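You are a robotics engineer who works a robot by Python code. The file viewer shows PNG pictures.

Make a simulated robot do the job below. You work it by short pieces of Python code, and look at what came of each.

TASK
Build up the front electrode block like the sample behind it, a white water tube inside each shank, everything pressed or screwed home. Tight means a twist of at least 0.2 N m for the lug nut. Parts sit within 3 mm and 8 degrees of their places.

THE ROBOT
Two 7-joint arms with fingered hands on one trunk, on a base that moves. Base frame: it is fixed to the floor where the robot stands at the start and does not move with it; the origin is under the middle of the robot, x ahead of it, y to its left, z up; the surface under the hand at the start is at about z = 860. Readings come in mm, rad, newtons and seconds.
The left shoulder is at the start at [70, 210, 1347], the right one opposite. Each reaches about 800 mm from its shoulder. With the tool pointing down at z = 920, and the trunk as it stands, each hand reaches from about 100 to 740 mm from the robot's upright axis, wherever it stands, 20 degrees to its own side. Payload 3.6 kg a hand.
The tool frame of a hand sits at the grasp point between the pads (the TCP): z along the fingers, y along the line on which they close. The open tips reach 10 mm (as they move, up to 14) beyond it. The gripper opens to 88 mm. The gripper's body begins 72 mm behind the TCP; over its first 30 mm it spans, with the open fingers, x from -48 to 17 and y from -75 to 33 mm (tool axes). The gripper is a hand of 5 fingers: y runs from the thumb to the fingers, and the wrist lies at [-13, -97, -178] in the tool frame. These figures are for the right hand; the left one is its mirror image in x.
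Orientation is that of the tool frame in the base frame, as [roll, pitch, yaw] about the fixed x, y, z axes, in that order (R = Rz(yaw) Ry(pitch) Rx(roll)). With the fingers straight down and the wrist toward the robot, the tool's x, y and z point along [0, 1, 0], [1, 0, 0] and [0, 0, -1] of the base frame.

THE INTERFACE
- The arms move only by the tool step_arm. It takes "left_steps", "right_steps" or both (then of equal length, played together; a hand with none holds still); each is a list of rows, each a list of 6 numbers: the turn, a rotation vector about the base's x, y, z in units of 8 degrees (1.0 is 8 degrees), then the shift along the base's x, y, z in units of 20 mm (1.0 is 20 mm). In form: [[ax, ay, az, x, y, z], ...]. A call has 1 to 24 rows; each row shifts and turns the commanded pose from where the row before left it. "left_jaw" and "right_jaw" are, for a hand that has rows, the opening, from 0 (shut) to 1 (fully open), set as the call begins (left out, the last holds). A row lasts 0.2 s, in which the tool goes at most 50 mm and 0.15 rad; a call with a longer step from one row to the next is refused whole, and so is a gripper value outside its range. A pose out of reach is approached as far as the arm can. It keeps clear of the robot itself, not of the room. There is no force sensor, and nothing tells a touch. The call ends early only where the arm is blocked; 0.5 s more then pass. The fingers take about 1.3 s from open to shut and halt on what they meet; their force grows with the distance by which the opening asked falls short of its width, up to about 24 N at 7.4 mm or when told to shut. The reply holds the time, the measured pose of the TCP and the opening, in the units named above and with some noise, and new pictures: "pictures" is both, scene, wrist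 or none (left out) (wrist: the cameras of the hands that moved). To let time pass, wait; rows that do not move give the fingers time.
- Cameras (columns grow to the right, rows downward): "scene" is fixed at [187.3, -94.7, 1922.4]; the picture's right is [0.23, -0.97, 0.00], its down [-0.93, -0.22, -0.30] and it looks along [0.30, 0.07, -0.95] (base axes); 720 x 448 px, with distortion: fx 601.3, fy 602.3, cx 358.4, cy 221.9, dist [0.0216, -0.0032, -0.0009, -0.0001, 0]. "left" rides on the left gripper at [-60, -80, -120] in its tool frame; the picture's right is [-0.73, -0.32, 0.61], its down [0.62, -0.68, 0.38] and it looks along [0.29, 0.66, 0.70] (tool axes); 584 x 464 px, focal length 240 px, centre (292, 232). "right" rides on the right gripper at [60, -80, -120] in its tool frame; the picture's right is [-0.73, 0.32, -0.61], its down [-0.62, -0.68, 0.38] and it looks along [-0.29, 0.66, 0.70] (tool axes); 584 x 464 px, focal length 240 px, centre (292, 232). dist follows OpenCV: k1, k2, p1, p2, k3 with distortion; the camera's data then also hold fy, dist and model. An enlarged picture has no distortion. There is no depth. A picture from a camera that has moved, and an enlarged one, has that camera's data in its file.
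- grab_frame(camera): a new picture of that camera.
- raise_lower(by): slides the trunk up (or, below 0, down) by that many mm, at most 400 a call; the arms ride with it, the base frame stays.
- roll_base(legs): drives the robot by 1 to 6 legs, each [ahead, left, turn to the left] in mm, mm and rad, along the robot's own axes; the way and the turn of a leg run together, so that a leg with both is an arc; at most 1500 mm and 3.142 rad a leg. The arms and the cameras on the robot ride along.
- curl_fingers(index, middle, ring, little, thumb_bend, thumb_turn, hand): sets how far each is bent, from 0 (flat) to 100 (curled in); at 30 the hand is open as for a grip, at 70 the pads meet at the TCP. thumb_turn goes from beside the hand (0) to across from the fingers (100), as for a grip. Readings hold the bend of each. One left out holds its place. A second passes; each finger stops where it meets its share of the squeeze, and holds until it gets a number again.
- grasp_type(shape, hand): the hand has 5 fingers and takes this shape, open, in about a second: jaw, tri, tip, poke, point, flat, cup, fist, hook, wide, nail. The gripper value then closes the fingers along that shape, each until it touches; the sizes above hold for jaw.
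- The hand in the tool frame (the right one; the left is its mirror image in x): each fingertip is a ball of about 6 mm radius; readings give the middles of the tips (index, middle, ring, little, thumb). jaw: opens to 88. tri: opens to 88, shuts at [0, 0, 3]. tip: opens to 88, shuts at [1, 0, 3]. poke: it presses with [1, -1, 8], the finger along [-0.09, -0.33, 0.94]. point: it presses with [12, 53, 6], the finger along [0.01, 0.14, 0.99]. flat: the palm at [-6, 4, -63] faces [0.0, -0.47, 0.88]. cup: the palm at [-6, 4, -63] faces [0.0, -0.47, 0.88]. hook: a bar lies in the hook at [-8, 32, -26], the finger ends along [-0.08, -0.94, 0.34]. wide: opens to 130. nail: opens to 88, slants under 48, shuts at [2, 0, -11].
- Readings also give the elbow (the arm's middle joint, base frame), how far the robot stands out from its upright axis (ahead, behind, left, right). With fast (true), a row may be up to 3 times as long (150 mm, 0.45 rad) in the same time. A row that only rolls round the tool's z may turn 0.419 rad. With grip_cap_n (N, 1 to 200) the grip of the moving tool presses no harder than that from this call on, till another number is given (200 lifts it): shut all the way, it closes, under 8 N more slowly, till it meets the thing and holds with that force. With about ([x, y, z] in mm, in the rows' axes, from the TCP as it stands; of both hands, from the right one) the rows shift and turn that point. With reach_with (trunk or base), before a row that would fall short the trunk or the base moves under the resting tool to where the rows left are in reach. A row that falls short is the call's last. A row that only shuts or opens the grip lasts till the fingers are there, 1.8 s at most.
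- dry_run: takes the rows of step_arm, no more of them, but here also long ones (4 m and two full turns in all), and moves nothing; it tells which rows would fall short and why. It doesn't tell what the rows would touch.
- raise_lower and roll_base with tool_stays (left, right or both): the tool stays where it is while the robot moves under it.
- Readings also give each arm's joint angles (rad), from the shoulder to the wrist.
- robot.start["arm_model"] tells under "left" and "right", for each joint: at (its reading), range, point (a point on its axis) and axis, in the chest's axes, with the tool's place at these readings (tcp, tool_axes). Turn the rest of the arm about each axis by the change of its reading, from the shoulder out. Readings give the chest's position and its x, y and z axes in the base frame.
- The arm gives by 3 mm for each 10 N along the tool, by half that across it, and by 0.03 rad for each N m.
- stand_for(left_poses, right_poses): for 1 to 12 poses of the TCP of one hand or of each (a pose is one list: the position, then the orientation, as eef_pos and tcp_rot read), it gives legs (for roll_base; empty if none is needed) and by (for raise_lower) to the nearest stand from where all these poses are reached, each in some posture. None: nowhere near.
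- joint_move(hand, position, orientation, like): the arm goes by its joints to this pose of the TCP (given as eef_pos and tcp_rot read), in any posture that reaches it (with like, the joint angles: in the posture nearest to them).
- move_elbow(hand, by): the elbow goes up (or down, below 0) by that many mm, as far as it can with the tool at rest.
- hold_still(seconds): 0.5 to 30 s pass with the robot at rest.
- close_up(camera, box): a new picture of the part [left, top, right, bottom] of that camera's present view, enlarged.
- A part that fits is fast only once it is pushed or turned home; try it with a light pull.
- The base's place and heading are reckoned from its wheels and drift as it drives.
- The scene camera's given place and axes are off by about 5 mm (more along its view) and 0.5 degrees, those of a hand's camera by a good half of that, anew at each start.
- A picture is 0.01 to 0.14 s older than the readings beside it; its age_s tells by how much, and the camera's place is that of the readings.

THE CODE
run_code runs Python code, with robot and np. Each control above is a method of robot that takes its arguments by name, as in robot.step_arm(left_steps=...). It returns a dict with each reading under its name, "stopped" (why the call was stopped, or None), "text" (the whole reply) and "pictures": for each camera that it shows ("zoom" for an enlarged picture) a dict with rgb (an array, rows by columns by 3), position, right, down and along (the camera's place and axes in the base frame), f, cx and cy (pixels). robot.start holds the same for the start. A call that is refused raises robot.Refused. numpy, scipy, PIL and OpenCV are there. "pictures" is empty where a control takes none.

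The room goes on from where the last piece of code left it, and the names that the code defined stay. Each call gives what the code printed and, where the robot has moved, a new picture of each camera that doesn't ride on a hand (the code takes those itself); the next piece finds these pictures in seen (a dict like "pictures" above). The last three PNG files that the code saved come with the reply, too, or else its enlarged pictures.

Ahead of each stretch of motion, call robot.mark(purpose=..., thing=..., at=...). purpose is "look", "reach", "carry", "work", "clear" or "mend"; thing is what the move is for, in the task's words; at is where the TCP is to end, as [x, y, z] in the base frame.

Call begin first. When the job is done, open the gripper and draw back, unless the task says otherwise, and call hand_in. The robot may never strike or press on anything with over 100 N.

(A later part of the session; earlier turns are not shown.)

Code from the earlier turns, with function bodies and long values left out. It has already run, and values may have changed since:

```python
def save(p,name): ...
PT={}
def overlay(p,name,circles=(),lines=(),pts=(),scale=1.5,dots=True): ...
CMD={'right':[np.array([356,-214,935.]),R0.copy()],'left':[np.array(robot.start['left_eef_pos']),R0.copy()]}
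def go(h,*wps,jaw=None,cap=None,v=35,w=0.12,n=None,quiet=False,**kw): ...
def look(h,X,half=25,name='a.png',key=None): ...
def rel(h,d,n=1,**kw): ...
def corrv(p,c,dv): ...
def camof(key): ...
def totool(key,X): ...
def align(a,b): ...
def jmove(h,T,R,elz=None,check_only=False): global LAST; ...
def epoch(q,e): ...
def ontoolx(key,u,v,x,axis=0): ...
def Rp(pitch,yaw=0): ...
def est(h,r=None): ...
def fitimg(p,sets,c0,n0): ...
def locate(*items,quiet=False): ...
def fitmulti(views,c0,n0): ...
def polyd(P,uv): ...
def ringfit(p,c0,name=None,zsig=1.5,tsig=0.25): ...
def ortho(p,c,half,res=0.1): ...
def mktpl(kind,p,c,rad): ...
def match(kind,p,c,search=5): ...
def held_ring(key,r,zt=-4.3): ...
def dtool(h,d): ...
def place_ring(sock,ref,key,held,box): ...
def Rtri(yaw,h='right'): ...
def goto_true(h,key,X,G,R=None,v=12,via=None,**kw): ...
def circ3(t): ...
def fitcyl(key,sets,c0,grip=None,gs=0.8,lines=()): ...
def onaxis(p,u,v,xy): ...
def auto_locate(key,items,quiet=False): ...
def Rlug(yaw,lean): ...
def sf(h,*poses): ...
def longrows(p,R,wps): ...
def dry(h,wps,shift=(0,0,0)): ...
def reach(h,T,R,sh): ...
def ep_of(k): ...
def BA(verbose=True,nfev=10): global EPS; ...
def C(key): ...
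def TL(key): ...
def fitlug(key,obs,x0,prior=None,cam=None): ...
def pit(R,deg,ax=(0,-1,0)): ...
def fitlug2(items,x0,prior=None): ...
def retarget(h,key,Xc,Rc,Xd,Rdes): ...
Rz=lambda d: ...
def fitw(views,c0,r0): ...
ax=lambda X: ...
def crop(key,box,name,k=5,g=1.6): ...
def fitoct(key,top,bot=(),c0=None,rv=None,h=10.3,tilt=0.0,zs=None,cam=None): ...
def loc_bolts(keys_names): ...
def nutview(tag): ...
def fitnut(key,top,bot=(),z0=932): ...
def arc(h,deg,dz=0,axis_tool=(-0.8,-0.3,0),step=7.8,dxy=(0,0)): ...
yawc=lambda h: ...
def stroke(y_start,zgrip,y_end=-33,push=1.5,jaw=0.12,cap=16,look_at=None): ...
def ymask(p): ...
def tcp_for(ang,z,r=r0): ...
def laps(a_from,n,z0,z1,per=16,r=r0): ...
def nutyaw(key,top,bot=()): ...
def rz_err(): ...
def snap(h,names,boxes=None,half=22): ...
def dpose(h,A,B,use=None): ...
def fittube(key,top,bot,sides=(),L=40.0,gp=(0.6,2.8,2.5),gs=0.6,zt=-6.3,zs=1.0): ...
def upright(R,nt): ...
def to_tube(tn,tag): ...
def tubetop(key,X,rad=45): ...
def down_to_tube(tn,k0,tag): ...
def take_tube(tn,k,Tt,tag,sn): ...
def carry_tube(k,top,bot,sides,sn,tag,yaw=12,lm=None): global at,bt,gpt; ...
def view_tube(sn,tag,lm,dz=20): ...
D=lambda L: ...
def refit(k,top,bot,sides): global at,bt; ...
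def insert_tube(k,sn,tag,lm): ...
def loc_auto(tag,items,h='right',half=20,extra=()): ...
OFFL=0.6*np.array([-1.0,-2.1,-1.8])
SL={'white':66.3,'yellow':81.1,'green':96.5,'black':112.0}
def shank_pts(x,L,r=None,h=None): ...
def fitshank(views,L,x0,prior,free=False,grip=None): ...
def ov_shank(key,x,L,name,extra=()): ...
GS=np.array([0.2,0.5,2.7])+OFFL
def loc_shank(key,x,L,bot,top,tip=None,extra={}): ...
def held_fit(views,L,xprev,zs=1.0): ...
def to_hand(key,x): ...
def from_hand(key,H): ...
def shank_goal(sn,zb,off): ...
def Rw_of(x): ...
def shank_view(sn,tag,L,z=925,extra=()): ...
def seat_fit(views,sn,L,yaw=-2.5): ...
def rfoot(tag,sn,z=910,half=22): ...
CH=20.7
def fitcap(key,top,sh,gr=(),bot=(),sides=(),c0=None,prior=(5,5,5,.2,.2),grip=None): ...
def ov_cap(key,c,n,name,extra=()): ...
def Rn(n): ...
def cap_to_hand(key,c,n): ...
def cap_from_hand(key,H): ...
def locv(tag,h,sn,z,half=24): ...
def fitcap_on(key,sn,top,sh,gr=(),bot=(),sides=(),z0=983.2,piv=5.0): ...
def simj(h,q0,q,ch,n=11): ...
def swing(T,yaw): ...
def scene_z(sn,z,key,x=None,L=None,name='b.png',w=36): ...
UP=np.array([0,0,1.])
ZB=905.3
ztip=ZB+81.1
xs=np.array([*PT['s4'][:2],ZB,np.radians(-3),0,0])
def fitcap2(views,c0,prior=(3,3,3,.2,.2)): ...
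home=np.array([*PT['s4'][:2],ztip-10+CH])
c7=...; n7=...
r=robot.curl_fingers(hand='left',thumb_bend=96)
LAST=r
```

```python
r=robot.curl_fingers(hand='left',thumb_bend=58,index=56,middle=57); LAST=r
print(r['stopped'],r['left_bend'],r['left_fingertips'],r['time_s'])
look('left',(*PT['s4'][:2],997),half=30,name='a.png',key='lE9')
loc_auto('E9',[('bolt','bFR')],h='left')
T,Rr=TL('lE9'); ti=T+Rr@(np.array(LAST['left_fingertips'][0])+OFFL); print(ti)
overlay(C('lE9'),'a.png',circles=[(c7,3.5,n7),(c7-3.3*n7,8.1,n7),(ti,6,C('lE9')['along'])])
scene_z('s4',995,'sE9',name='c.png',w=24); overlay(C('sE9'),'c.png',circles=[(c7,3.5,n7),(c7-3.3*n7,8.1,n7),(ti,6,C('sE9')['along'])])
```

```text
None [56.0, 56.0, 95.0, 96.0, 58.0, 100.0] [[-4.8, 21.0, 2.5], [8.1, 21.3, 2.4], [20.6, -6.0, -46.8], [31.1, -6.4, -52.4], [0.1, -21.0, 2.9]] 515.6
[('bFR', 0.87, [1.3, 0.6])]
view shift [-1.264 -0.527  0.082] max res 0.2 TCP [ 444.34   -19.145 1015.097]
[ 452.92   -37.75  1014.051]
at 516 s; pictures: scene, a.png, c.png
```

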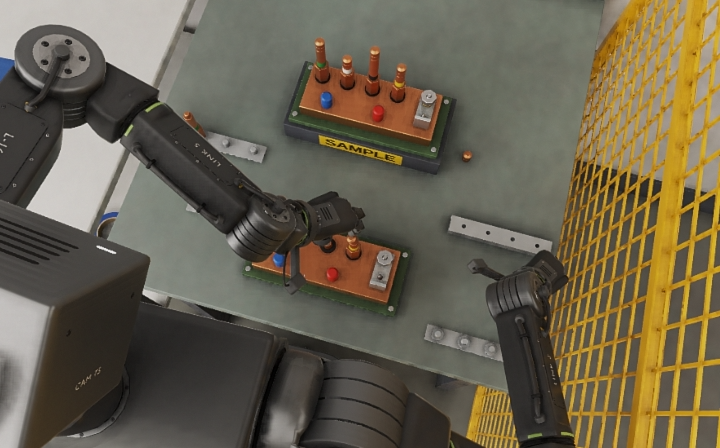

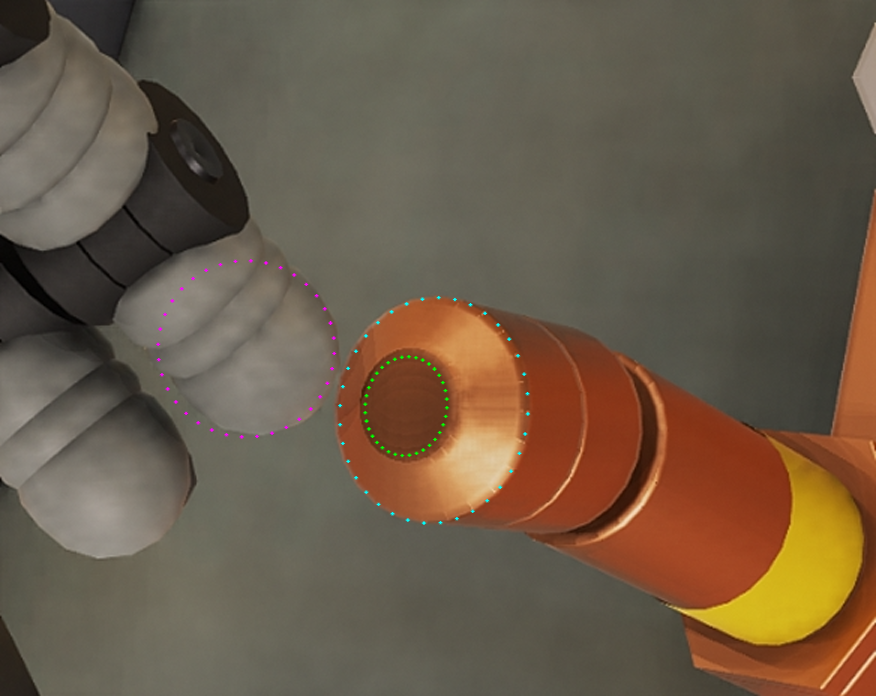

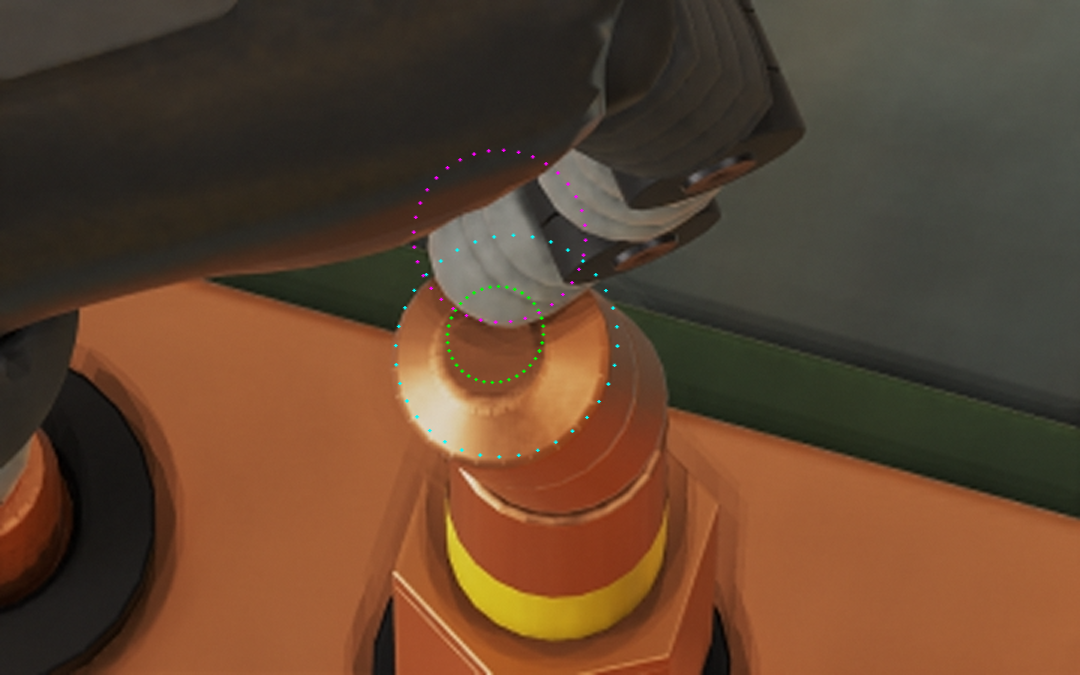

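```python
p0=CMD['left'][0].copy()
go('left',p0+[-3.3,1.2,-5],p0+[-3.3,1.2,-11],p0+[-1.0,-4.8,-15.5],v=3.5,n=7); print(LAST['left_fingertips'])
def cap_look(tag,sn,home,h='left',bolts=(('bolt','bFR'),),scene=True,half=28):
    k=h[0]+tag
    look(h,home-[0,0,9],half=half,name='a.png',key=k)
    loc_auto(tag,list(bolts),h=h)
    T,Rr=TL(k); ti=T+Rr@(np.array(LAST[h+'_fingertips'][0])+(OFFL if h=='left' else 0)); print('index',ti,'home top',home)
    ov_cap(k,home,UP,'a.png')
    if scene: scene_z(sn,home[2]-8,'s'+tag,name='c.png',w=24); ov_cap('s'+tag,home,UP,'c.png')
cap_look('E10','s4',home)
```

```text
left cmd [443.334 -23.142 997.97 ] meas [ 441.8  -22.2 1006.3] err [-1.534  0.942  8.33 ] rot err [-0.88  -0.519  0.034] w 23.5 elb [479.5, 319.4, 1276.6] t 517.7
[[-6.4, 16.8, 0.8], [8.1, 21.3, 2.4], [20.6, -6.0, -46.8], [31.1, -6.4, -52.4], [0.5, -20.6, 1.7]]
[('bFR', 0.87, [1.5, -1.2])]
view shift [-1.345  0.812 -0.631] max res 0.3 TCP [ 443.334  -23.587 1004.535]
index [ 447.948  -39.982 1005.249] home top [451.009 -42.45  997.1  ]
at 518 s; pictures: scene, a.png, c.png
```

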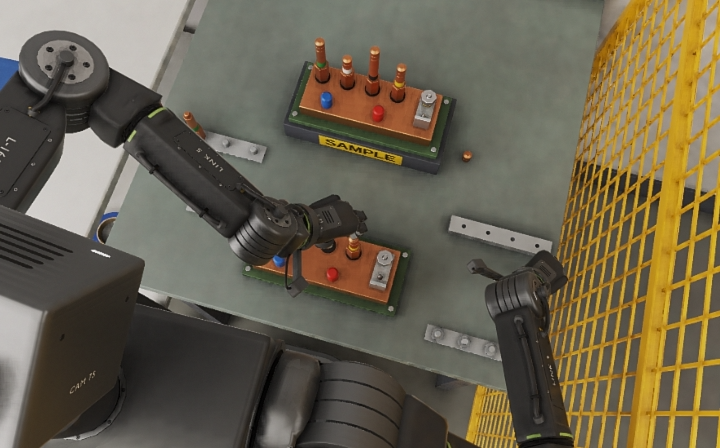

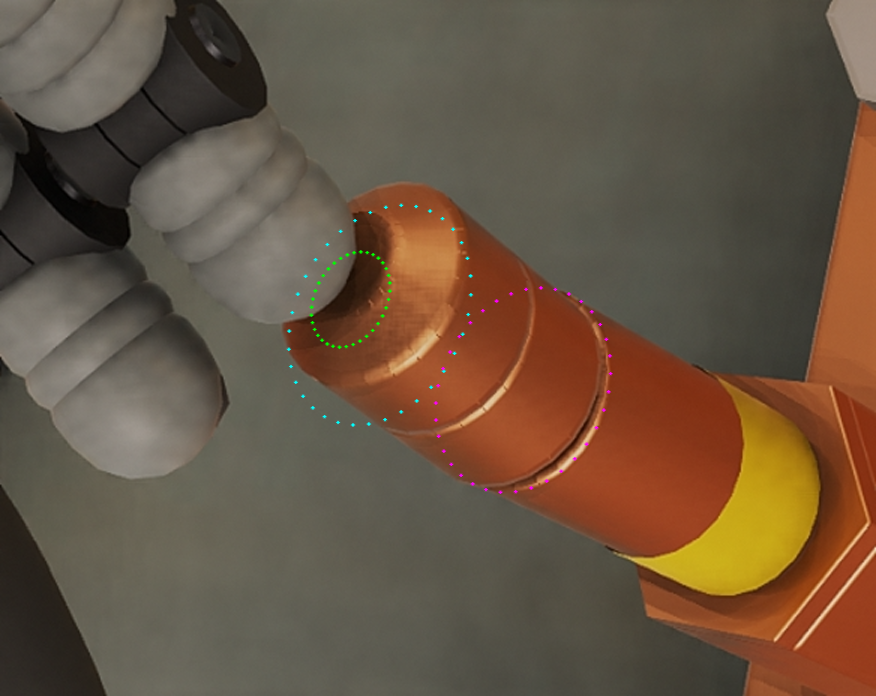

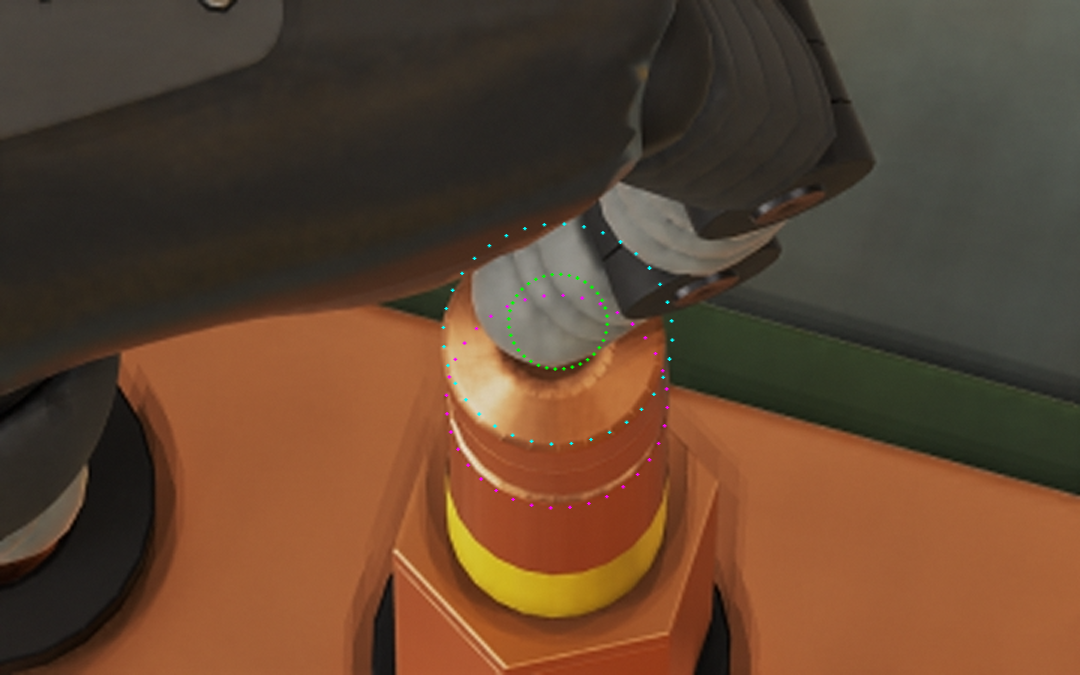

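```python
c10,n10=fitcap2([('lE10',None,D([(462,235),(455,295),(430,340),(385,378),(405,181),(440,192),(283,330),(300,370)]),D([(528,275),(532,330),(505,390),(450,428),(410,434)]),D([(580,305),(600,360),(590,420),(550,470),(490,486)]),D([(500,243),(360,413)])),('sE10',None,D([(445,350),(470,410),(510,437),(560,445),(620,425),(660,375)]),D([(490,452),(560,471),(620,450)]),D([(500,478),(560,494),(620,470)]),[])],home)
ov_cap('lE10',c10,n10,'a.png',extra=[((*PT['s4'][:2],ztip-10),8.0),(c10-12*n10,8.05,n10)])
ov_cap('sE10',c10,n10,'b.png',extra=[((*PT['s4'][:2],ztip-10),8.0),(c10-12*n10,8.05,n10)])
```

```text
cap top [450.136 -43.993 999.795] lean [-0.535 -5.858] bottom [450.33  -41.877 979.204] tool [-8.087 19.782  5.328] res 8.4
at 518 s; pictures: a.png, b.png
```

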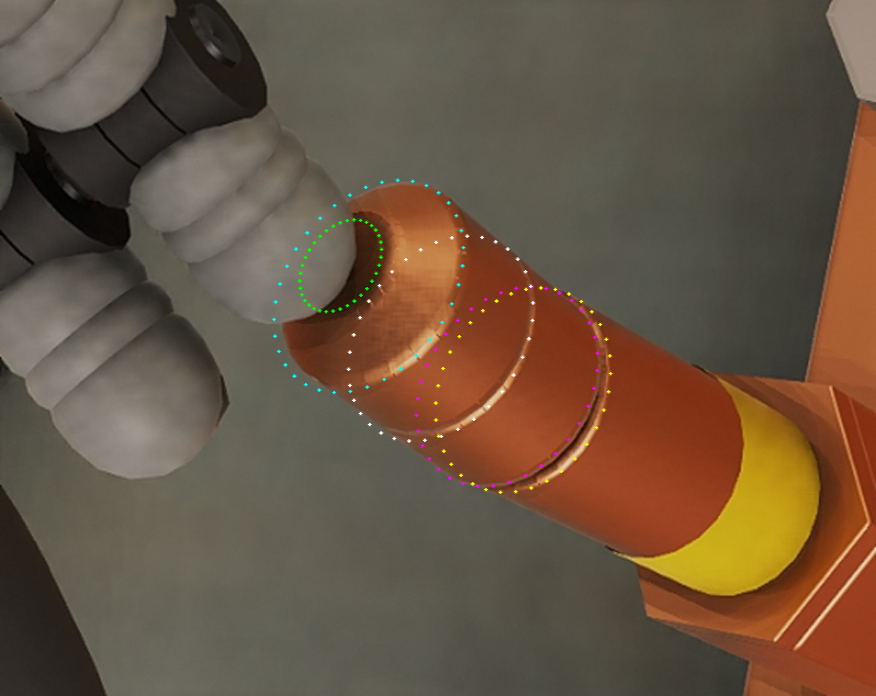

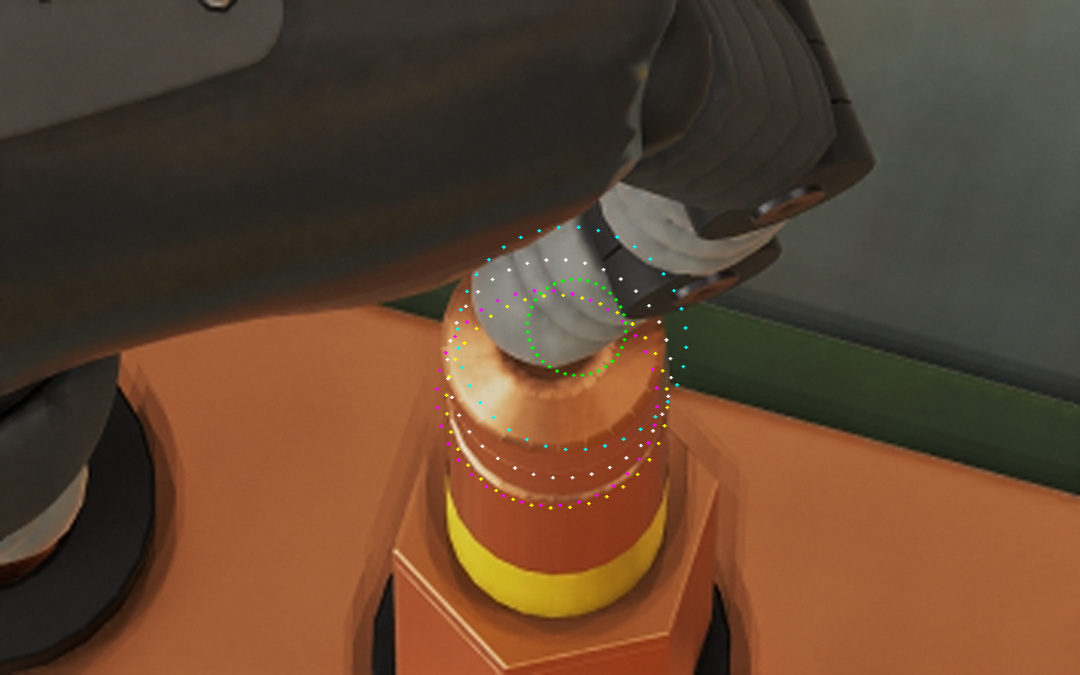

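```python
cap_look('E11','s4',home)
```

```text
[('bFR', 0.87, [1.5, -1.2])]
view shift [-1.345  0.812 -0.631] max res 0.3 TCP [ 443.334  -23.587 1004.535]
index [ 447.948  -39.982 1005.249] home top [451.009 -42.45  997.1  ]
at 518 s; pictures: a.png, c.png
```

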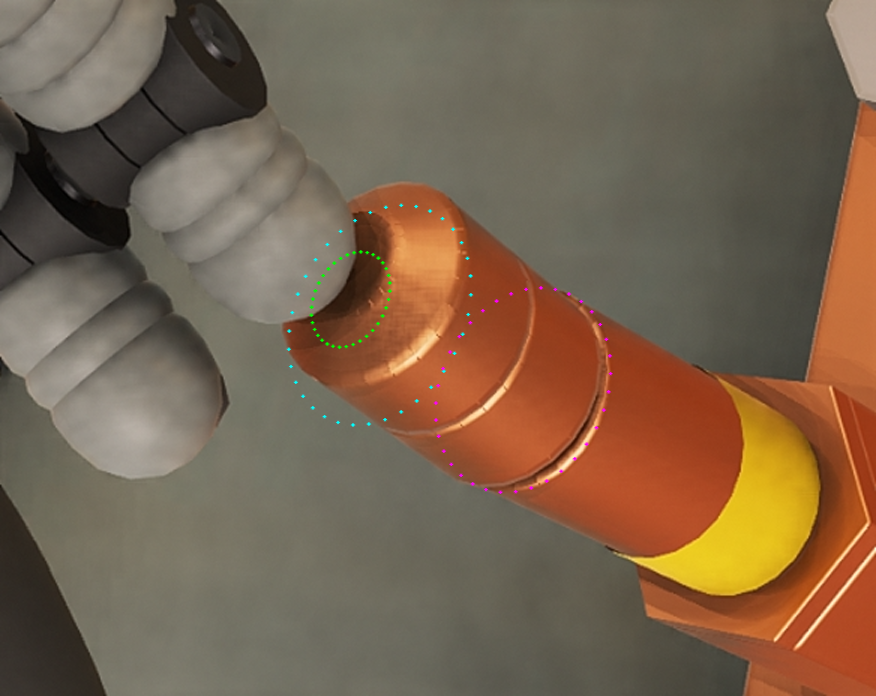

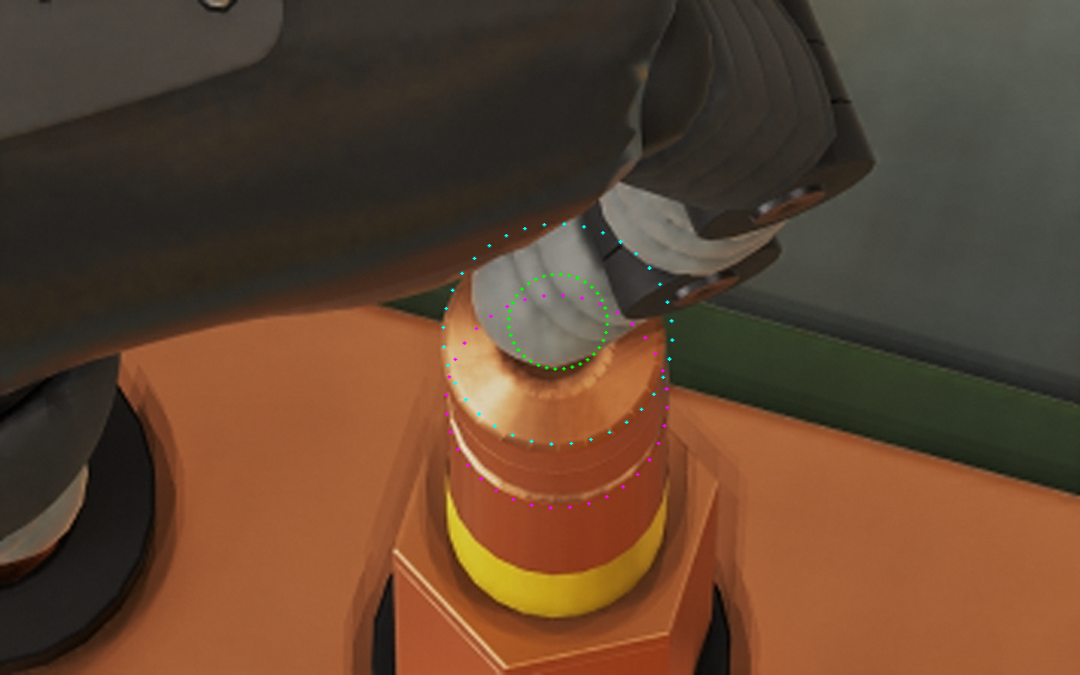

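```python
r=robot.hold_still(seconds=0.5); LAST=r; print(r['left_fingertips'],r['left_eef_pos'])
cap_look('E12','s4',home)
```

```text
[[-4.5, 21.8, 1.0], [8.1, 21.3, 2.4], [20.6, -6.0, -46.8], [31.1, -6.4, -52.4], [0.5, -20.6, 1.7]] [441.9, -25.2, 1004.9]
[('bFR', 0.86, [-1.2, -0.1])]
view shift [1.14  0.149 0.105] max res 0.2 TCP [ 442.988  -25.581 1003.907]
index [ 452.166  -44.634 1004.72 ] home top [451.009 -42.45  997.1  ]
at 518 s; pictures: scene, a.png, c.png
```

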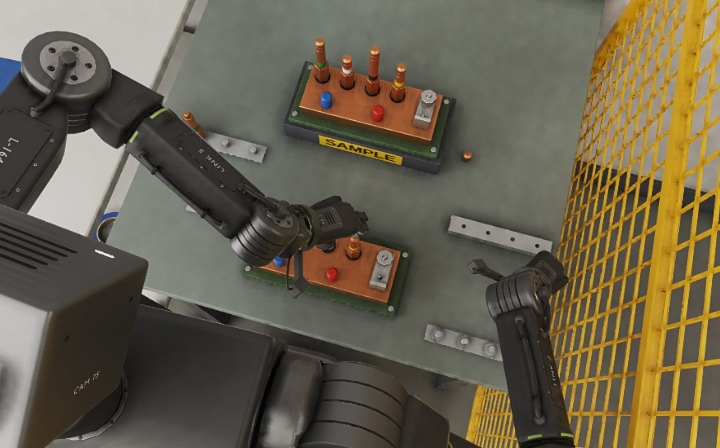

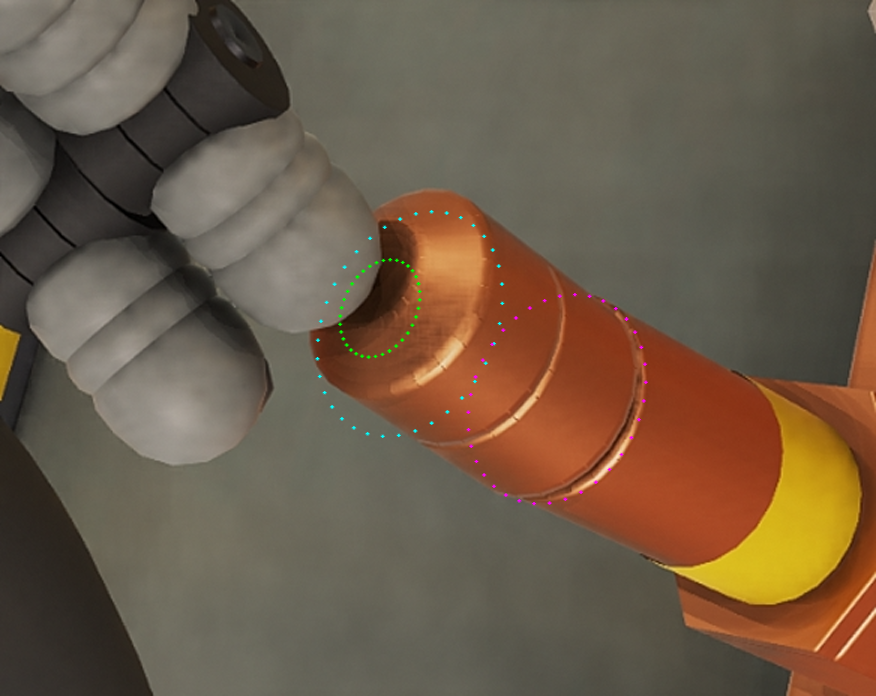

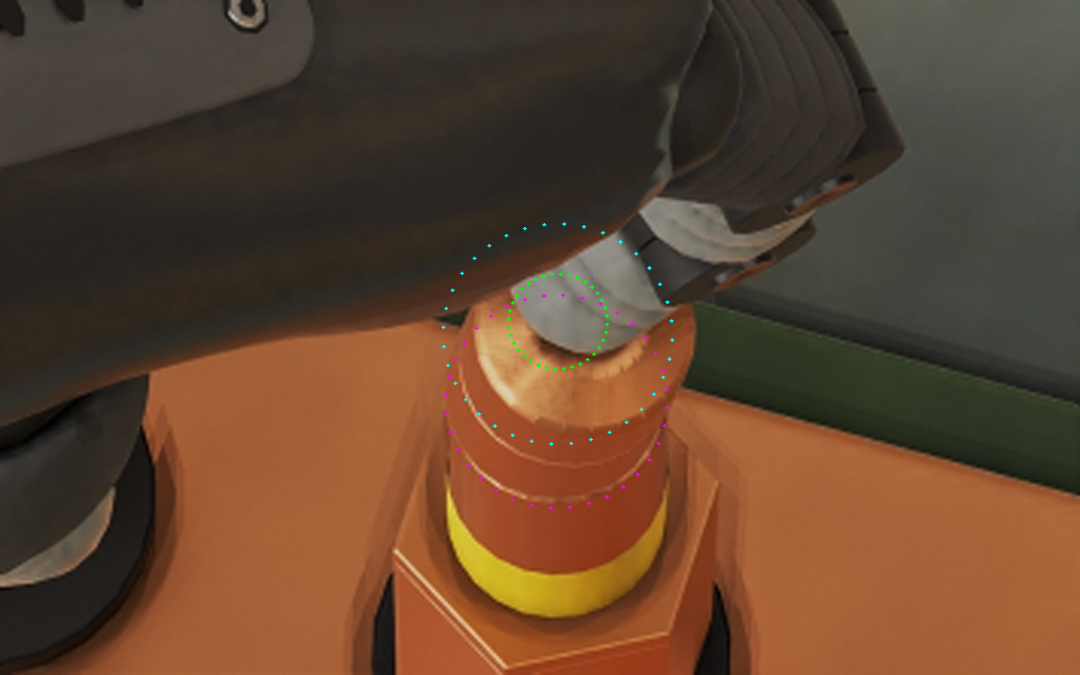

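```python
rel('left',[-0.3,1.2,-5],n=3); 
r=robot.hold_still(seconds=0.5); LAST=r; print(r['left_fingertips'],r['left_eef_pos'])
cap_look('E13','s4',home)
```

```text
left cmd [443.034 -21.942 992.97 ] meas [ 441.3  -24.1 1003. ] err [-1.734 -2.158 10.03 ] rot err [-1.035 -0.423 -0.081] w 27.5 elb [476.9, 322.8, 1273.2] t 519.1
[[-4.6, 20.3, -0.6], [8.1, 21.3, 2.4], [20.6, -6.0, -46.8], [31.1, -6.4, -52.4], [0.5, -20.6, 1.7]] [441.9, -23.5, 1002.0]
[('bFR', 0.85, [0.9, -0.8])]
view shift [-0.801  0.544 -0.414] max res 0.2 TCP [ 443.316  -24.562 1001.774]
index [ 451.429  -42.464 1004.242] home top [451.009 -42.45  997.1  ]
at 520 s; pictures: scene, a.png, c.png
```

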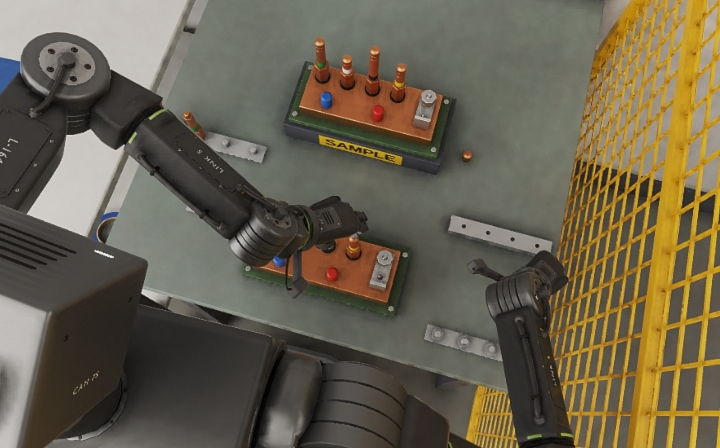

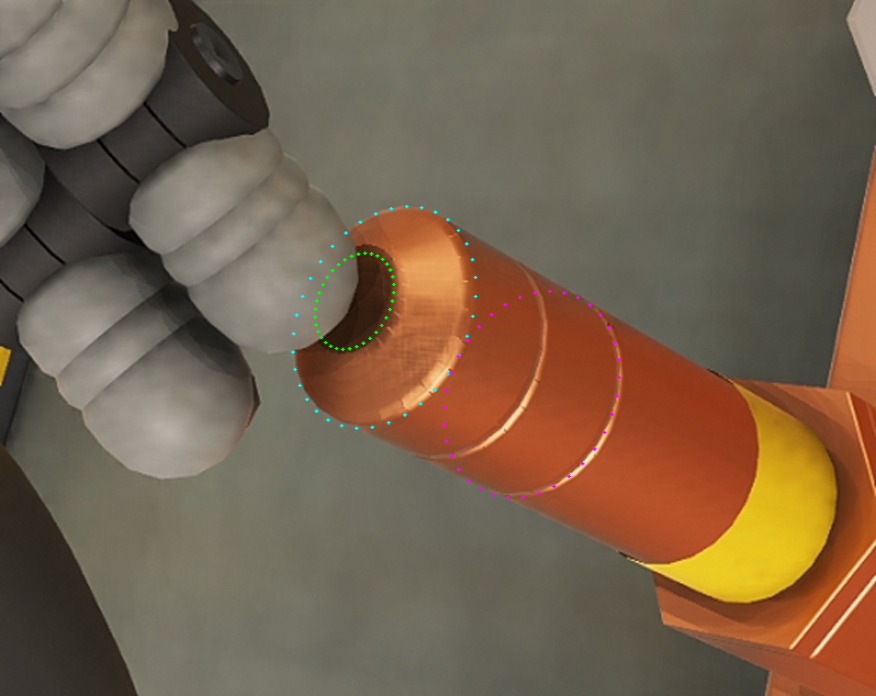

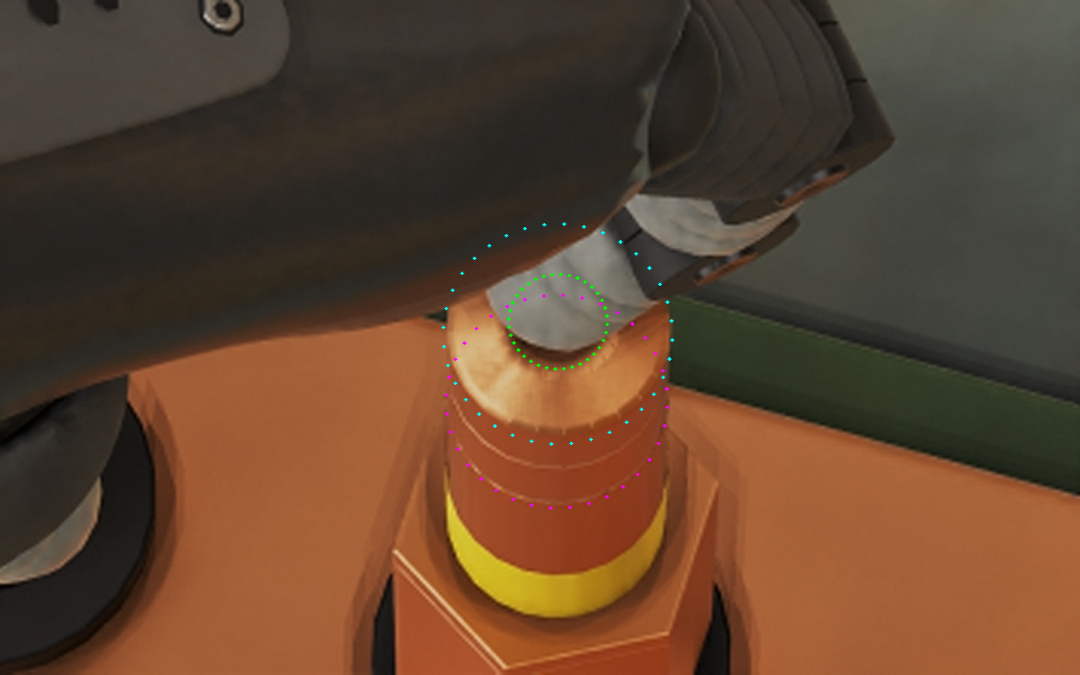

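```python
robot.mark(purpose='work',thing='light pull on the copper cap of the yellow shank',at=[451,-42,990])
R=CMD['left'][1]; p0=CMD['left'][0].copy()
offL=np.array([-0.3,-1.0,1.5])
tg=home-[0,0,9]-R@np.array([-0.3,0.0,1.7])-offL; print(tg)
go('left',np.array([p0[0],p0[1],1007.5]),n=3,quiet=True)
go('left',np.array([tg[0],tg[1],1007]),tg,v=10,jaw=0.3,cap=8)
cap_look('E14','s4',home); print(totool('lE14',home-[0,0,9]),LAST['left_fingertips'])
```

```text
[451.454 -41.261 988.31 ]
left cmd [451.454 -41.261 988.31 ] meas [451.2 -41.5 990. ] err [-0.254 -0.239  1.69 ] rot err [ 0.07   0.13  -0.036] w 26.6 elb [475.3, 304.4, 1266.7] t 522.4
[('bFR', 0.86, [1.1, 0.6])]
view shift [-1.082 -0.525  0.107] max res 0.2 TCP [452.294 -41.472 989.507]
index [457.874 -60.007 987.884] home top [451.009 -42.45  997.1  ]
[-1.665 -0.115  1.343] [[-7.1, 19.0, 2.9], [6.6, 19.0, 2.2], [20.6, -6.0, -46.8], [31.1, -6.4, -52.4], [-0.1, -19.9, 3.3]]
at 522 s; pictures: scene, a.png, c.png
```

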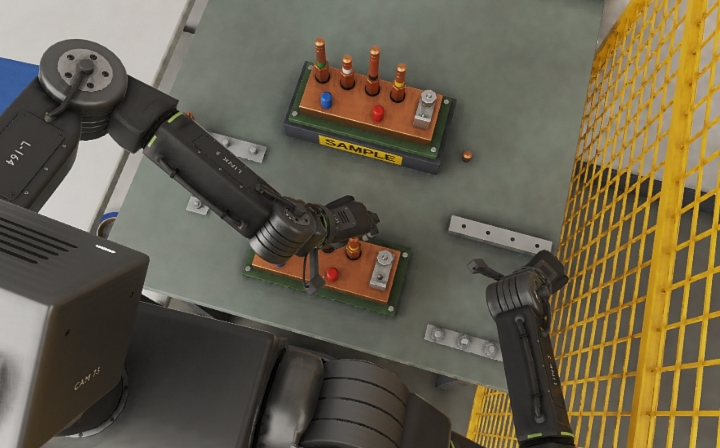

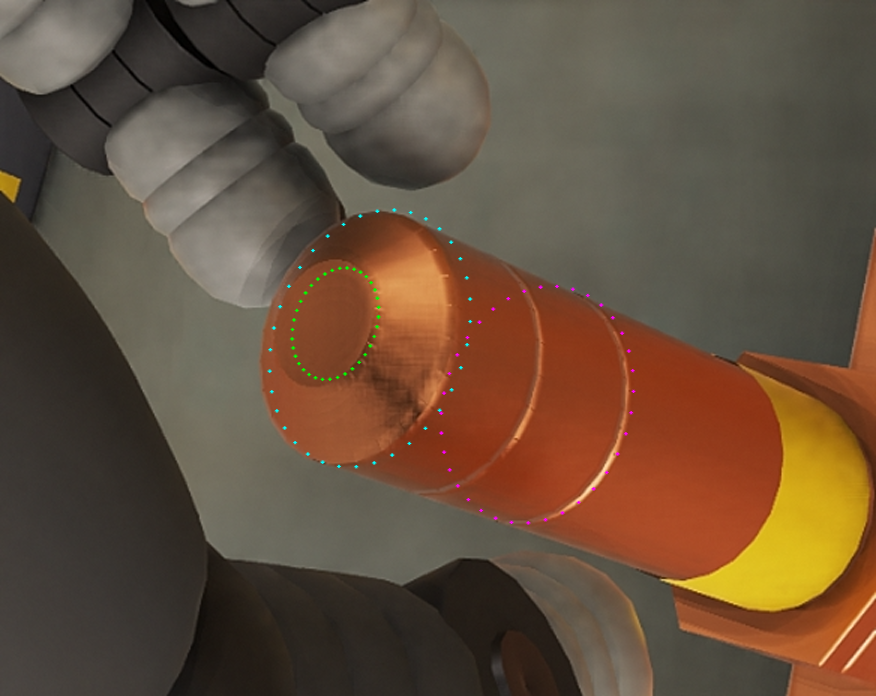

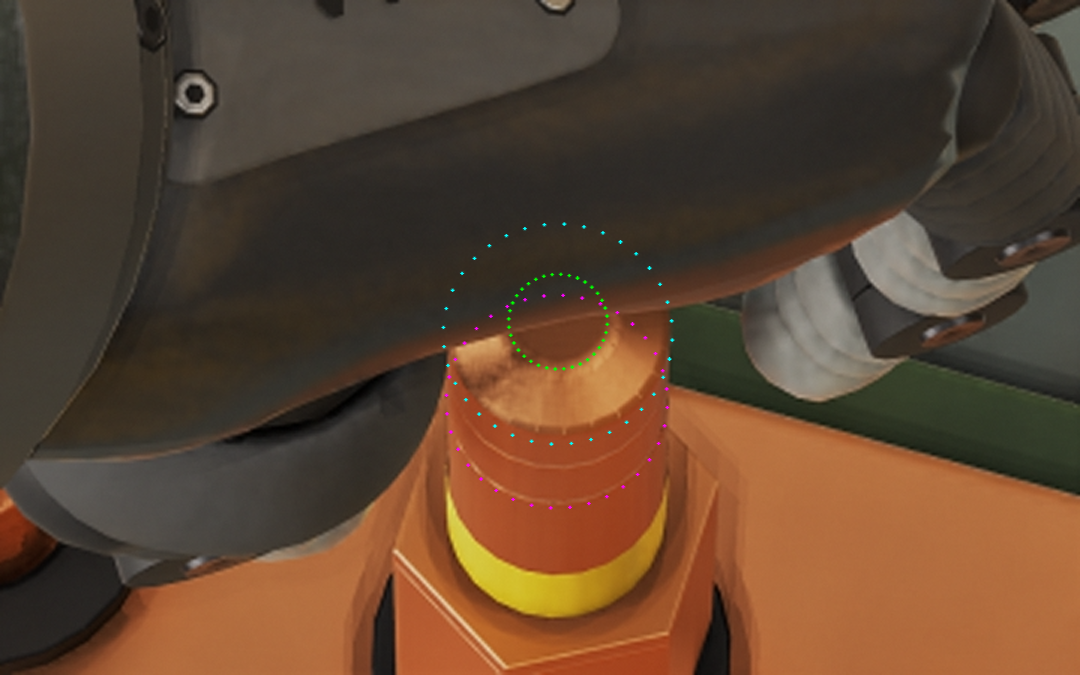

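```python
rel('left',[-1.0,-0.7,0],n=1,jaw=0.1,cap=8); print(LAST['left_fingertips'])
rel('left',[0,0,4.5],n=2); print(LAST['left_fingertips'])
r=robot.hold_still(seconds=0.5); LAST=r; print(r['left_fingertips'],r['left_eef_pos'])
cap_look('E15','s4',home,scene=False)
look('left',(*PT['s4'][:2],915),half=25,name='b.png',key='lE15f'); ov_shank('lE15f',xs,81.1,'b.png')
look('left',(*PT['s2'][:2],966),half=22,name='c.png',key='lE15w'); ov_cap('lE15w',np.array([*PT['s2'][:2],ZB+66.3-10+CH]),UP,'c.png')
```

```text
left cmd [450.454 -41.961 988.31 ] meas [450.3 -42.4 988.6] err [-0.154 -0.439  0.29 ] rot err [ 0.07   0.13  -0.036] w 12.2 elb [478.3, 302.2, 1266.1] t 523.2
[[-6.8, 11.9, 4.8], [7.3, 12.8, 2.5], [20.6, -6.0, -46.8], [31.1, -6.4, -52.4], [-0.1, -12.6, 3.0]]
left cmd [450.454 -41.961 992.81 ] meas [449.  -41.3 991.9] err [-1.454  0.661 -0.91 ] rot err [ 0.07   0.13  -0.036] w 11.2 elb [472.8, 302.4, 1270.8] t 524.2
[[-7.8, 9.6, 2.7], [7.1, 12.6, 2.6], [19.7, -6.0, -53.3], [29.7, -6.0, -56.6], [-0.3, -10.6, 2.3]]
[[-7.8, 9.6, 2.7], [7.1, 12.6, 2.6], [20.8, -4.8, -54.5], [31.4, -5.4, -59.3], [-0.3, -10.6, 2.3]] [449.1, -41.3, 991.8]
[('bFR', 0.86, [1.1, 0.1])]
view shift [-1.058 -0.131 -0.079] max res 0.2 TCP [450.664 -42.679 991.484]
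index [449.651 -54.459 989.767] home top [451.009 -42.45  997.1  ]
at 525 s; pictures: scene, a.png, b.png, c.png
```

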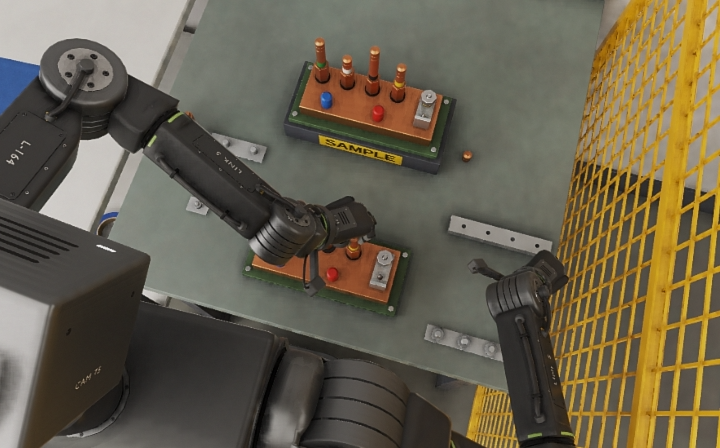

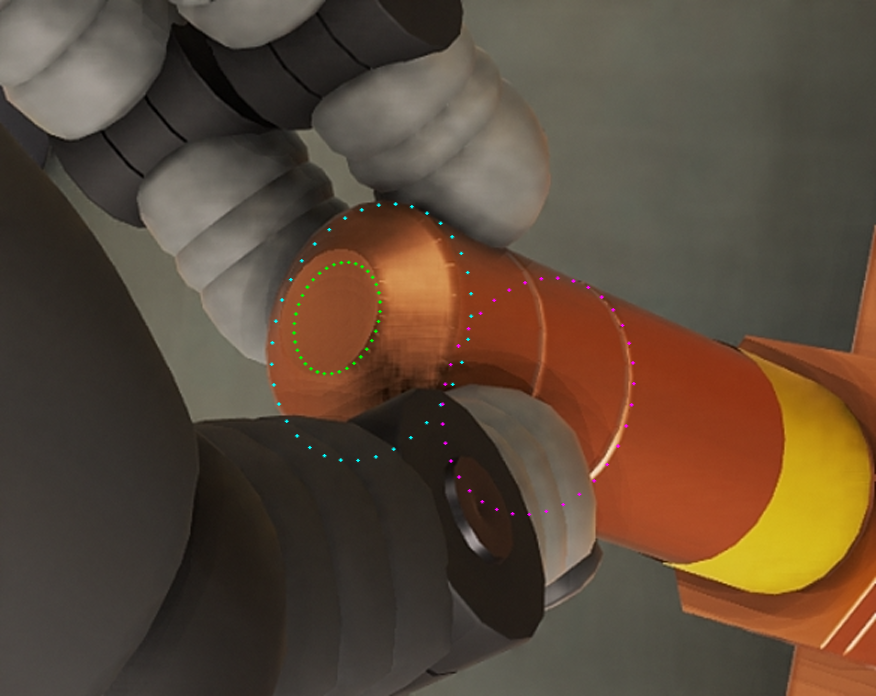

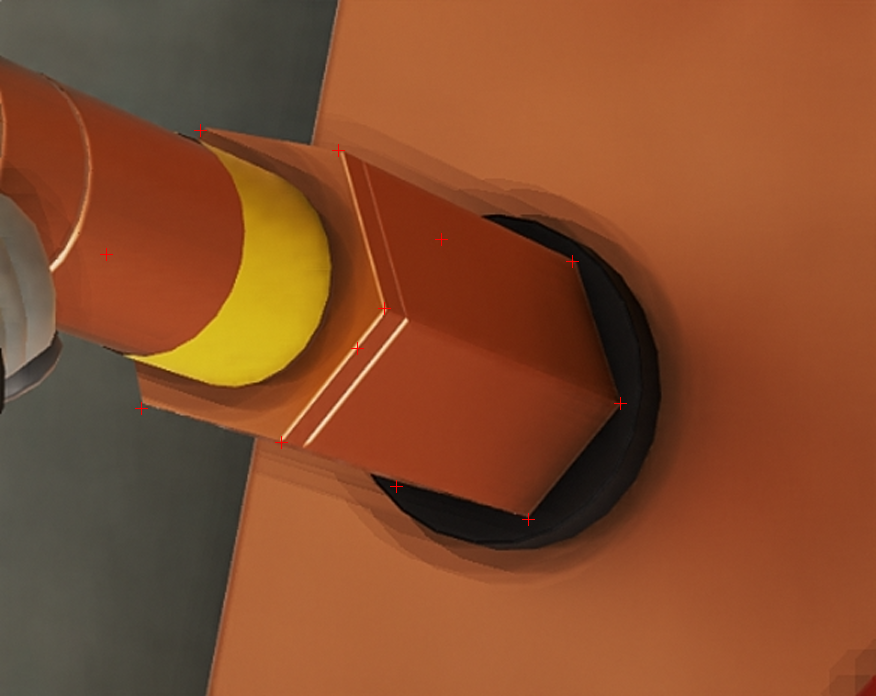

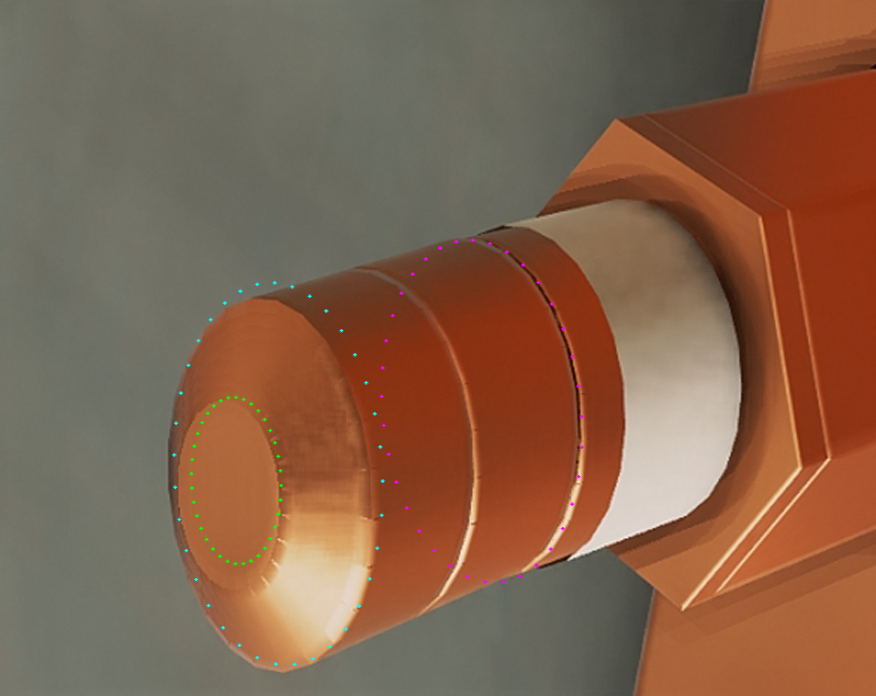

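```python
robot.mark(purpose='clear',thing='copper cap on the yellow shank',at=[451,-42,1012])
p0=CMD['left'][0].copy(); Ra=CMD['left'][1].copy(); RS=Rtri(-25,'left')
L=SL['green']; xg0=np.array([PT['tg'][0]+1,PT['tg'][1]+0.7,863.5,np.radians(-2.5),0,0])
t=np.array([xg0[0],xg0[1],863.5+L-17.5+36])-RS@GS-np.array([0,0,1.])
wp=[(p0+[0,0,20],Ra),(np.array([510,20,1016.]),Rtri(-42,'left')),(np.array([595,255,1000.]),RS),(t+[-2,-5,6],RS),(t,RS)]
print(t,dry('left',wp+[(t-[0,0,36],RS)]))
go('left',p0,n=1,jaw=0.34,cap=14,quiet=True)
robot.mark(purpose='reach',thing='green shank',at=[615,298.5,944])
go('left',*wp,v=35); print(LAST['left_fingertips'])
look('left',(xg0[0],xg0[1],912),half=66,name='a.png',key='lG1'); ov_shank('lG1',xg0,L,'a.png')
scene_z('s4',960,'sG1',name='c.png',w=60); overlay(C('sG1'),'c.png',circles=[(home,3.5),(np.array([*PT['s2'][:2],ZB+56.3+CH]),3.5)])
```

```text
[615.557 298.535 979.157] ['every row is in reach']
left cmd [615.557 298.535 979.157] meas [614.6 300.  978.6] err [-0.957  1.465 -0.557] rot err [ 0.244 -0.025 -0.115] w 30.4 elb [383.4, 548.5, 1319.6] t 530.1
[[-8.0, 21.1, 3.0], [6.9, 21.2, 3.0], [20.7, -5.3, -46.4], [31.5, -7.2, -52.3], [-0.7, -20.8, 1.5]]
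at 530 s; pictures: scene, a.png, c.png
```

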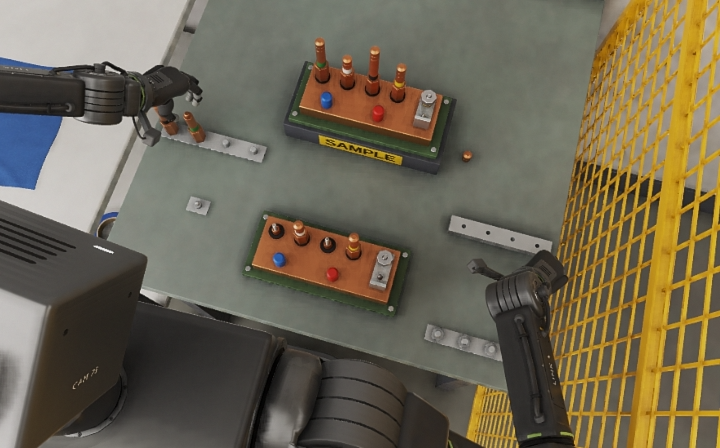

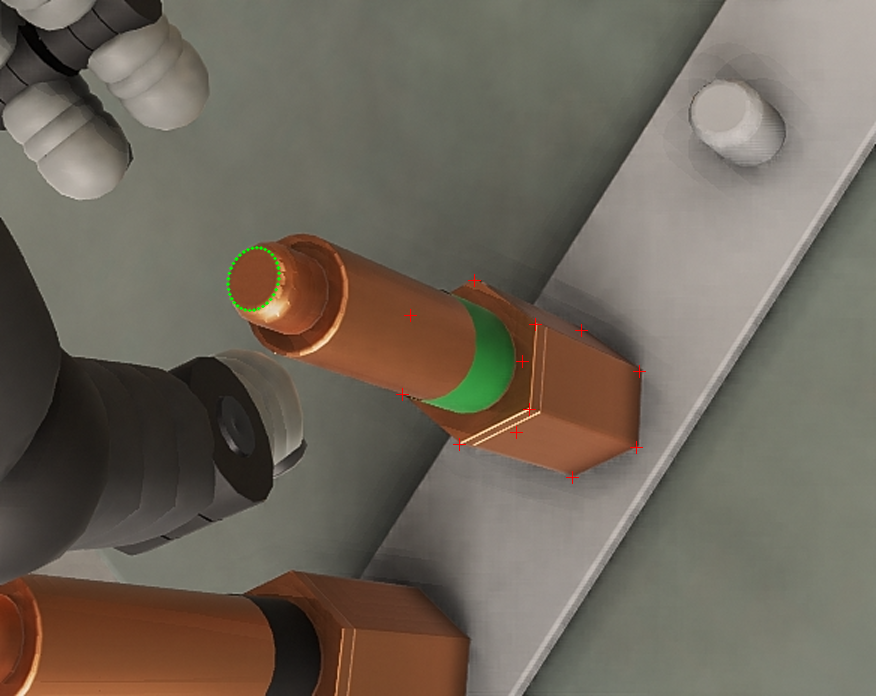

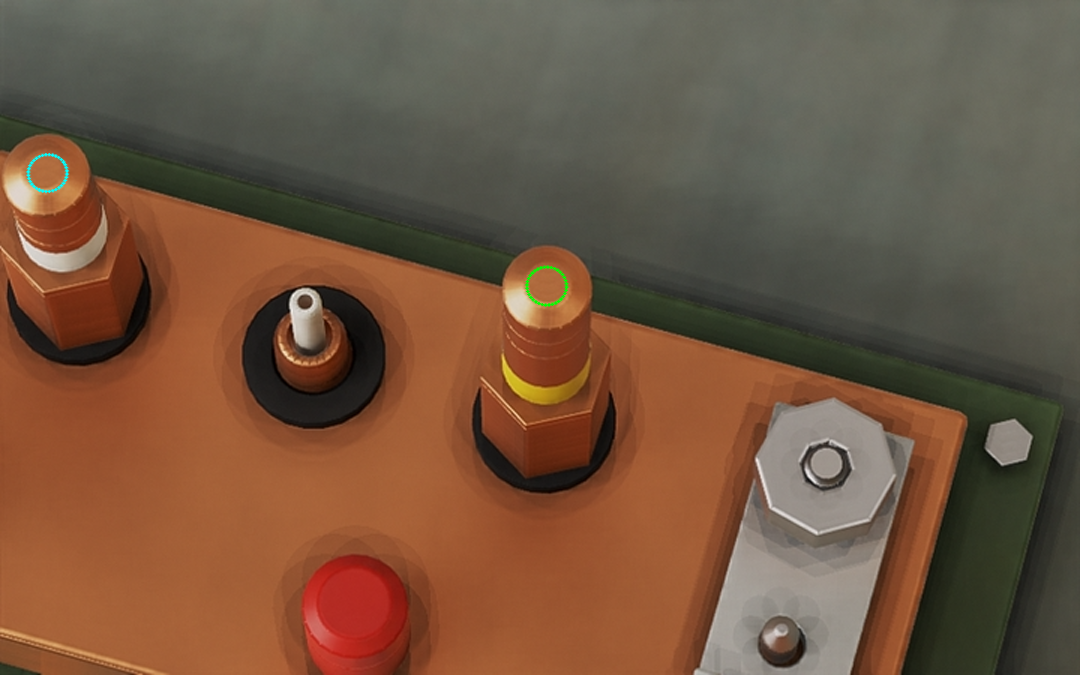

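```python
xg=fitshank([('lG1',D([(641,372),(637,446),(573,475)]),D([(477,283),(537,324),(529,409),(460,442)]),D([(254,279)])[0])],L,xg0,np.array([5,5,2,.2,.02,.02]))
B,Tp,tp,nS=shank_pts(xg,L); neck=tp-17.5*nS
goto_true('left','lG1',neck,GS,v=14)
look('left',(xg[0],xg[1],912),half=62,name='a.png',key='lG2'); ov_shank('lG2',xg,L,'a.png'); print(totool('lG2',neck),LAST['left_fingertips'])
```

```text
bottom [615.153 298.305 862.472] yaw -3.2 lean [0.129 0.195] [] res 1.4
left cmd [616.849 298.766 943.654] meas [615.7 298.4 944.3] err [-1.149 -0.366  0.646] rot err [ 0.244 -0.025 -0.115] w 30.4 elb [389.1, 535.5, 1296.2] t 531.6
[-0.724 -2.139  3.386] [[-8.0, 21.1, 3.0], [6.9, 21.2, 3.0], [20.7, -5.3, -46.4], [31.5, -7.2, -52.3], [-0.7, -20.8, 1.5]]
at 532 s; pictures: scene, a.png
```

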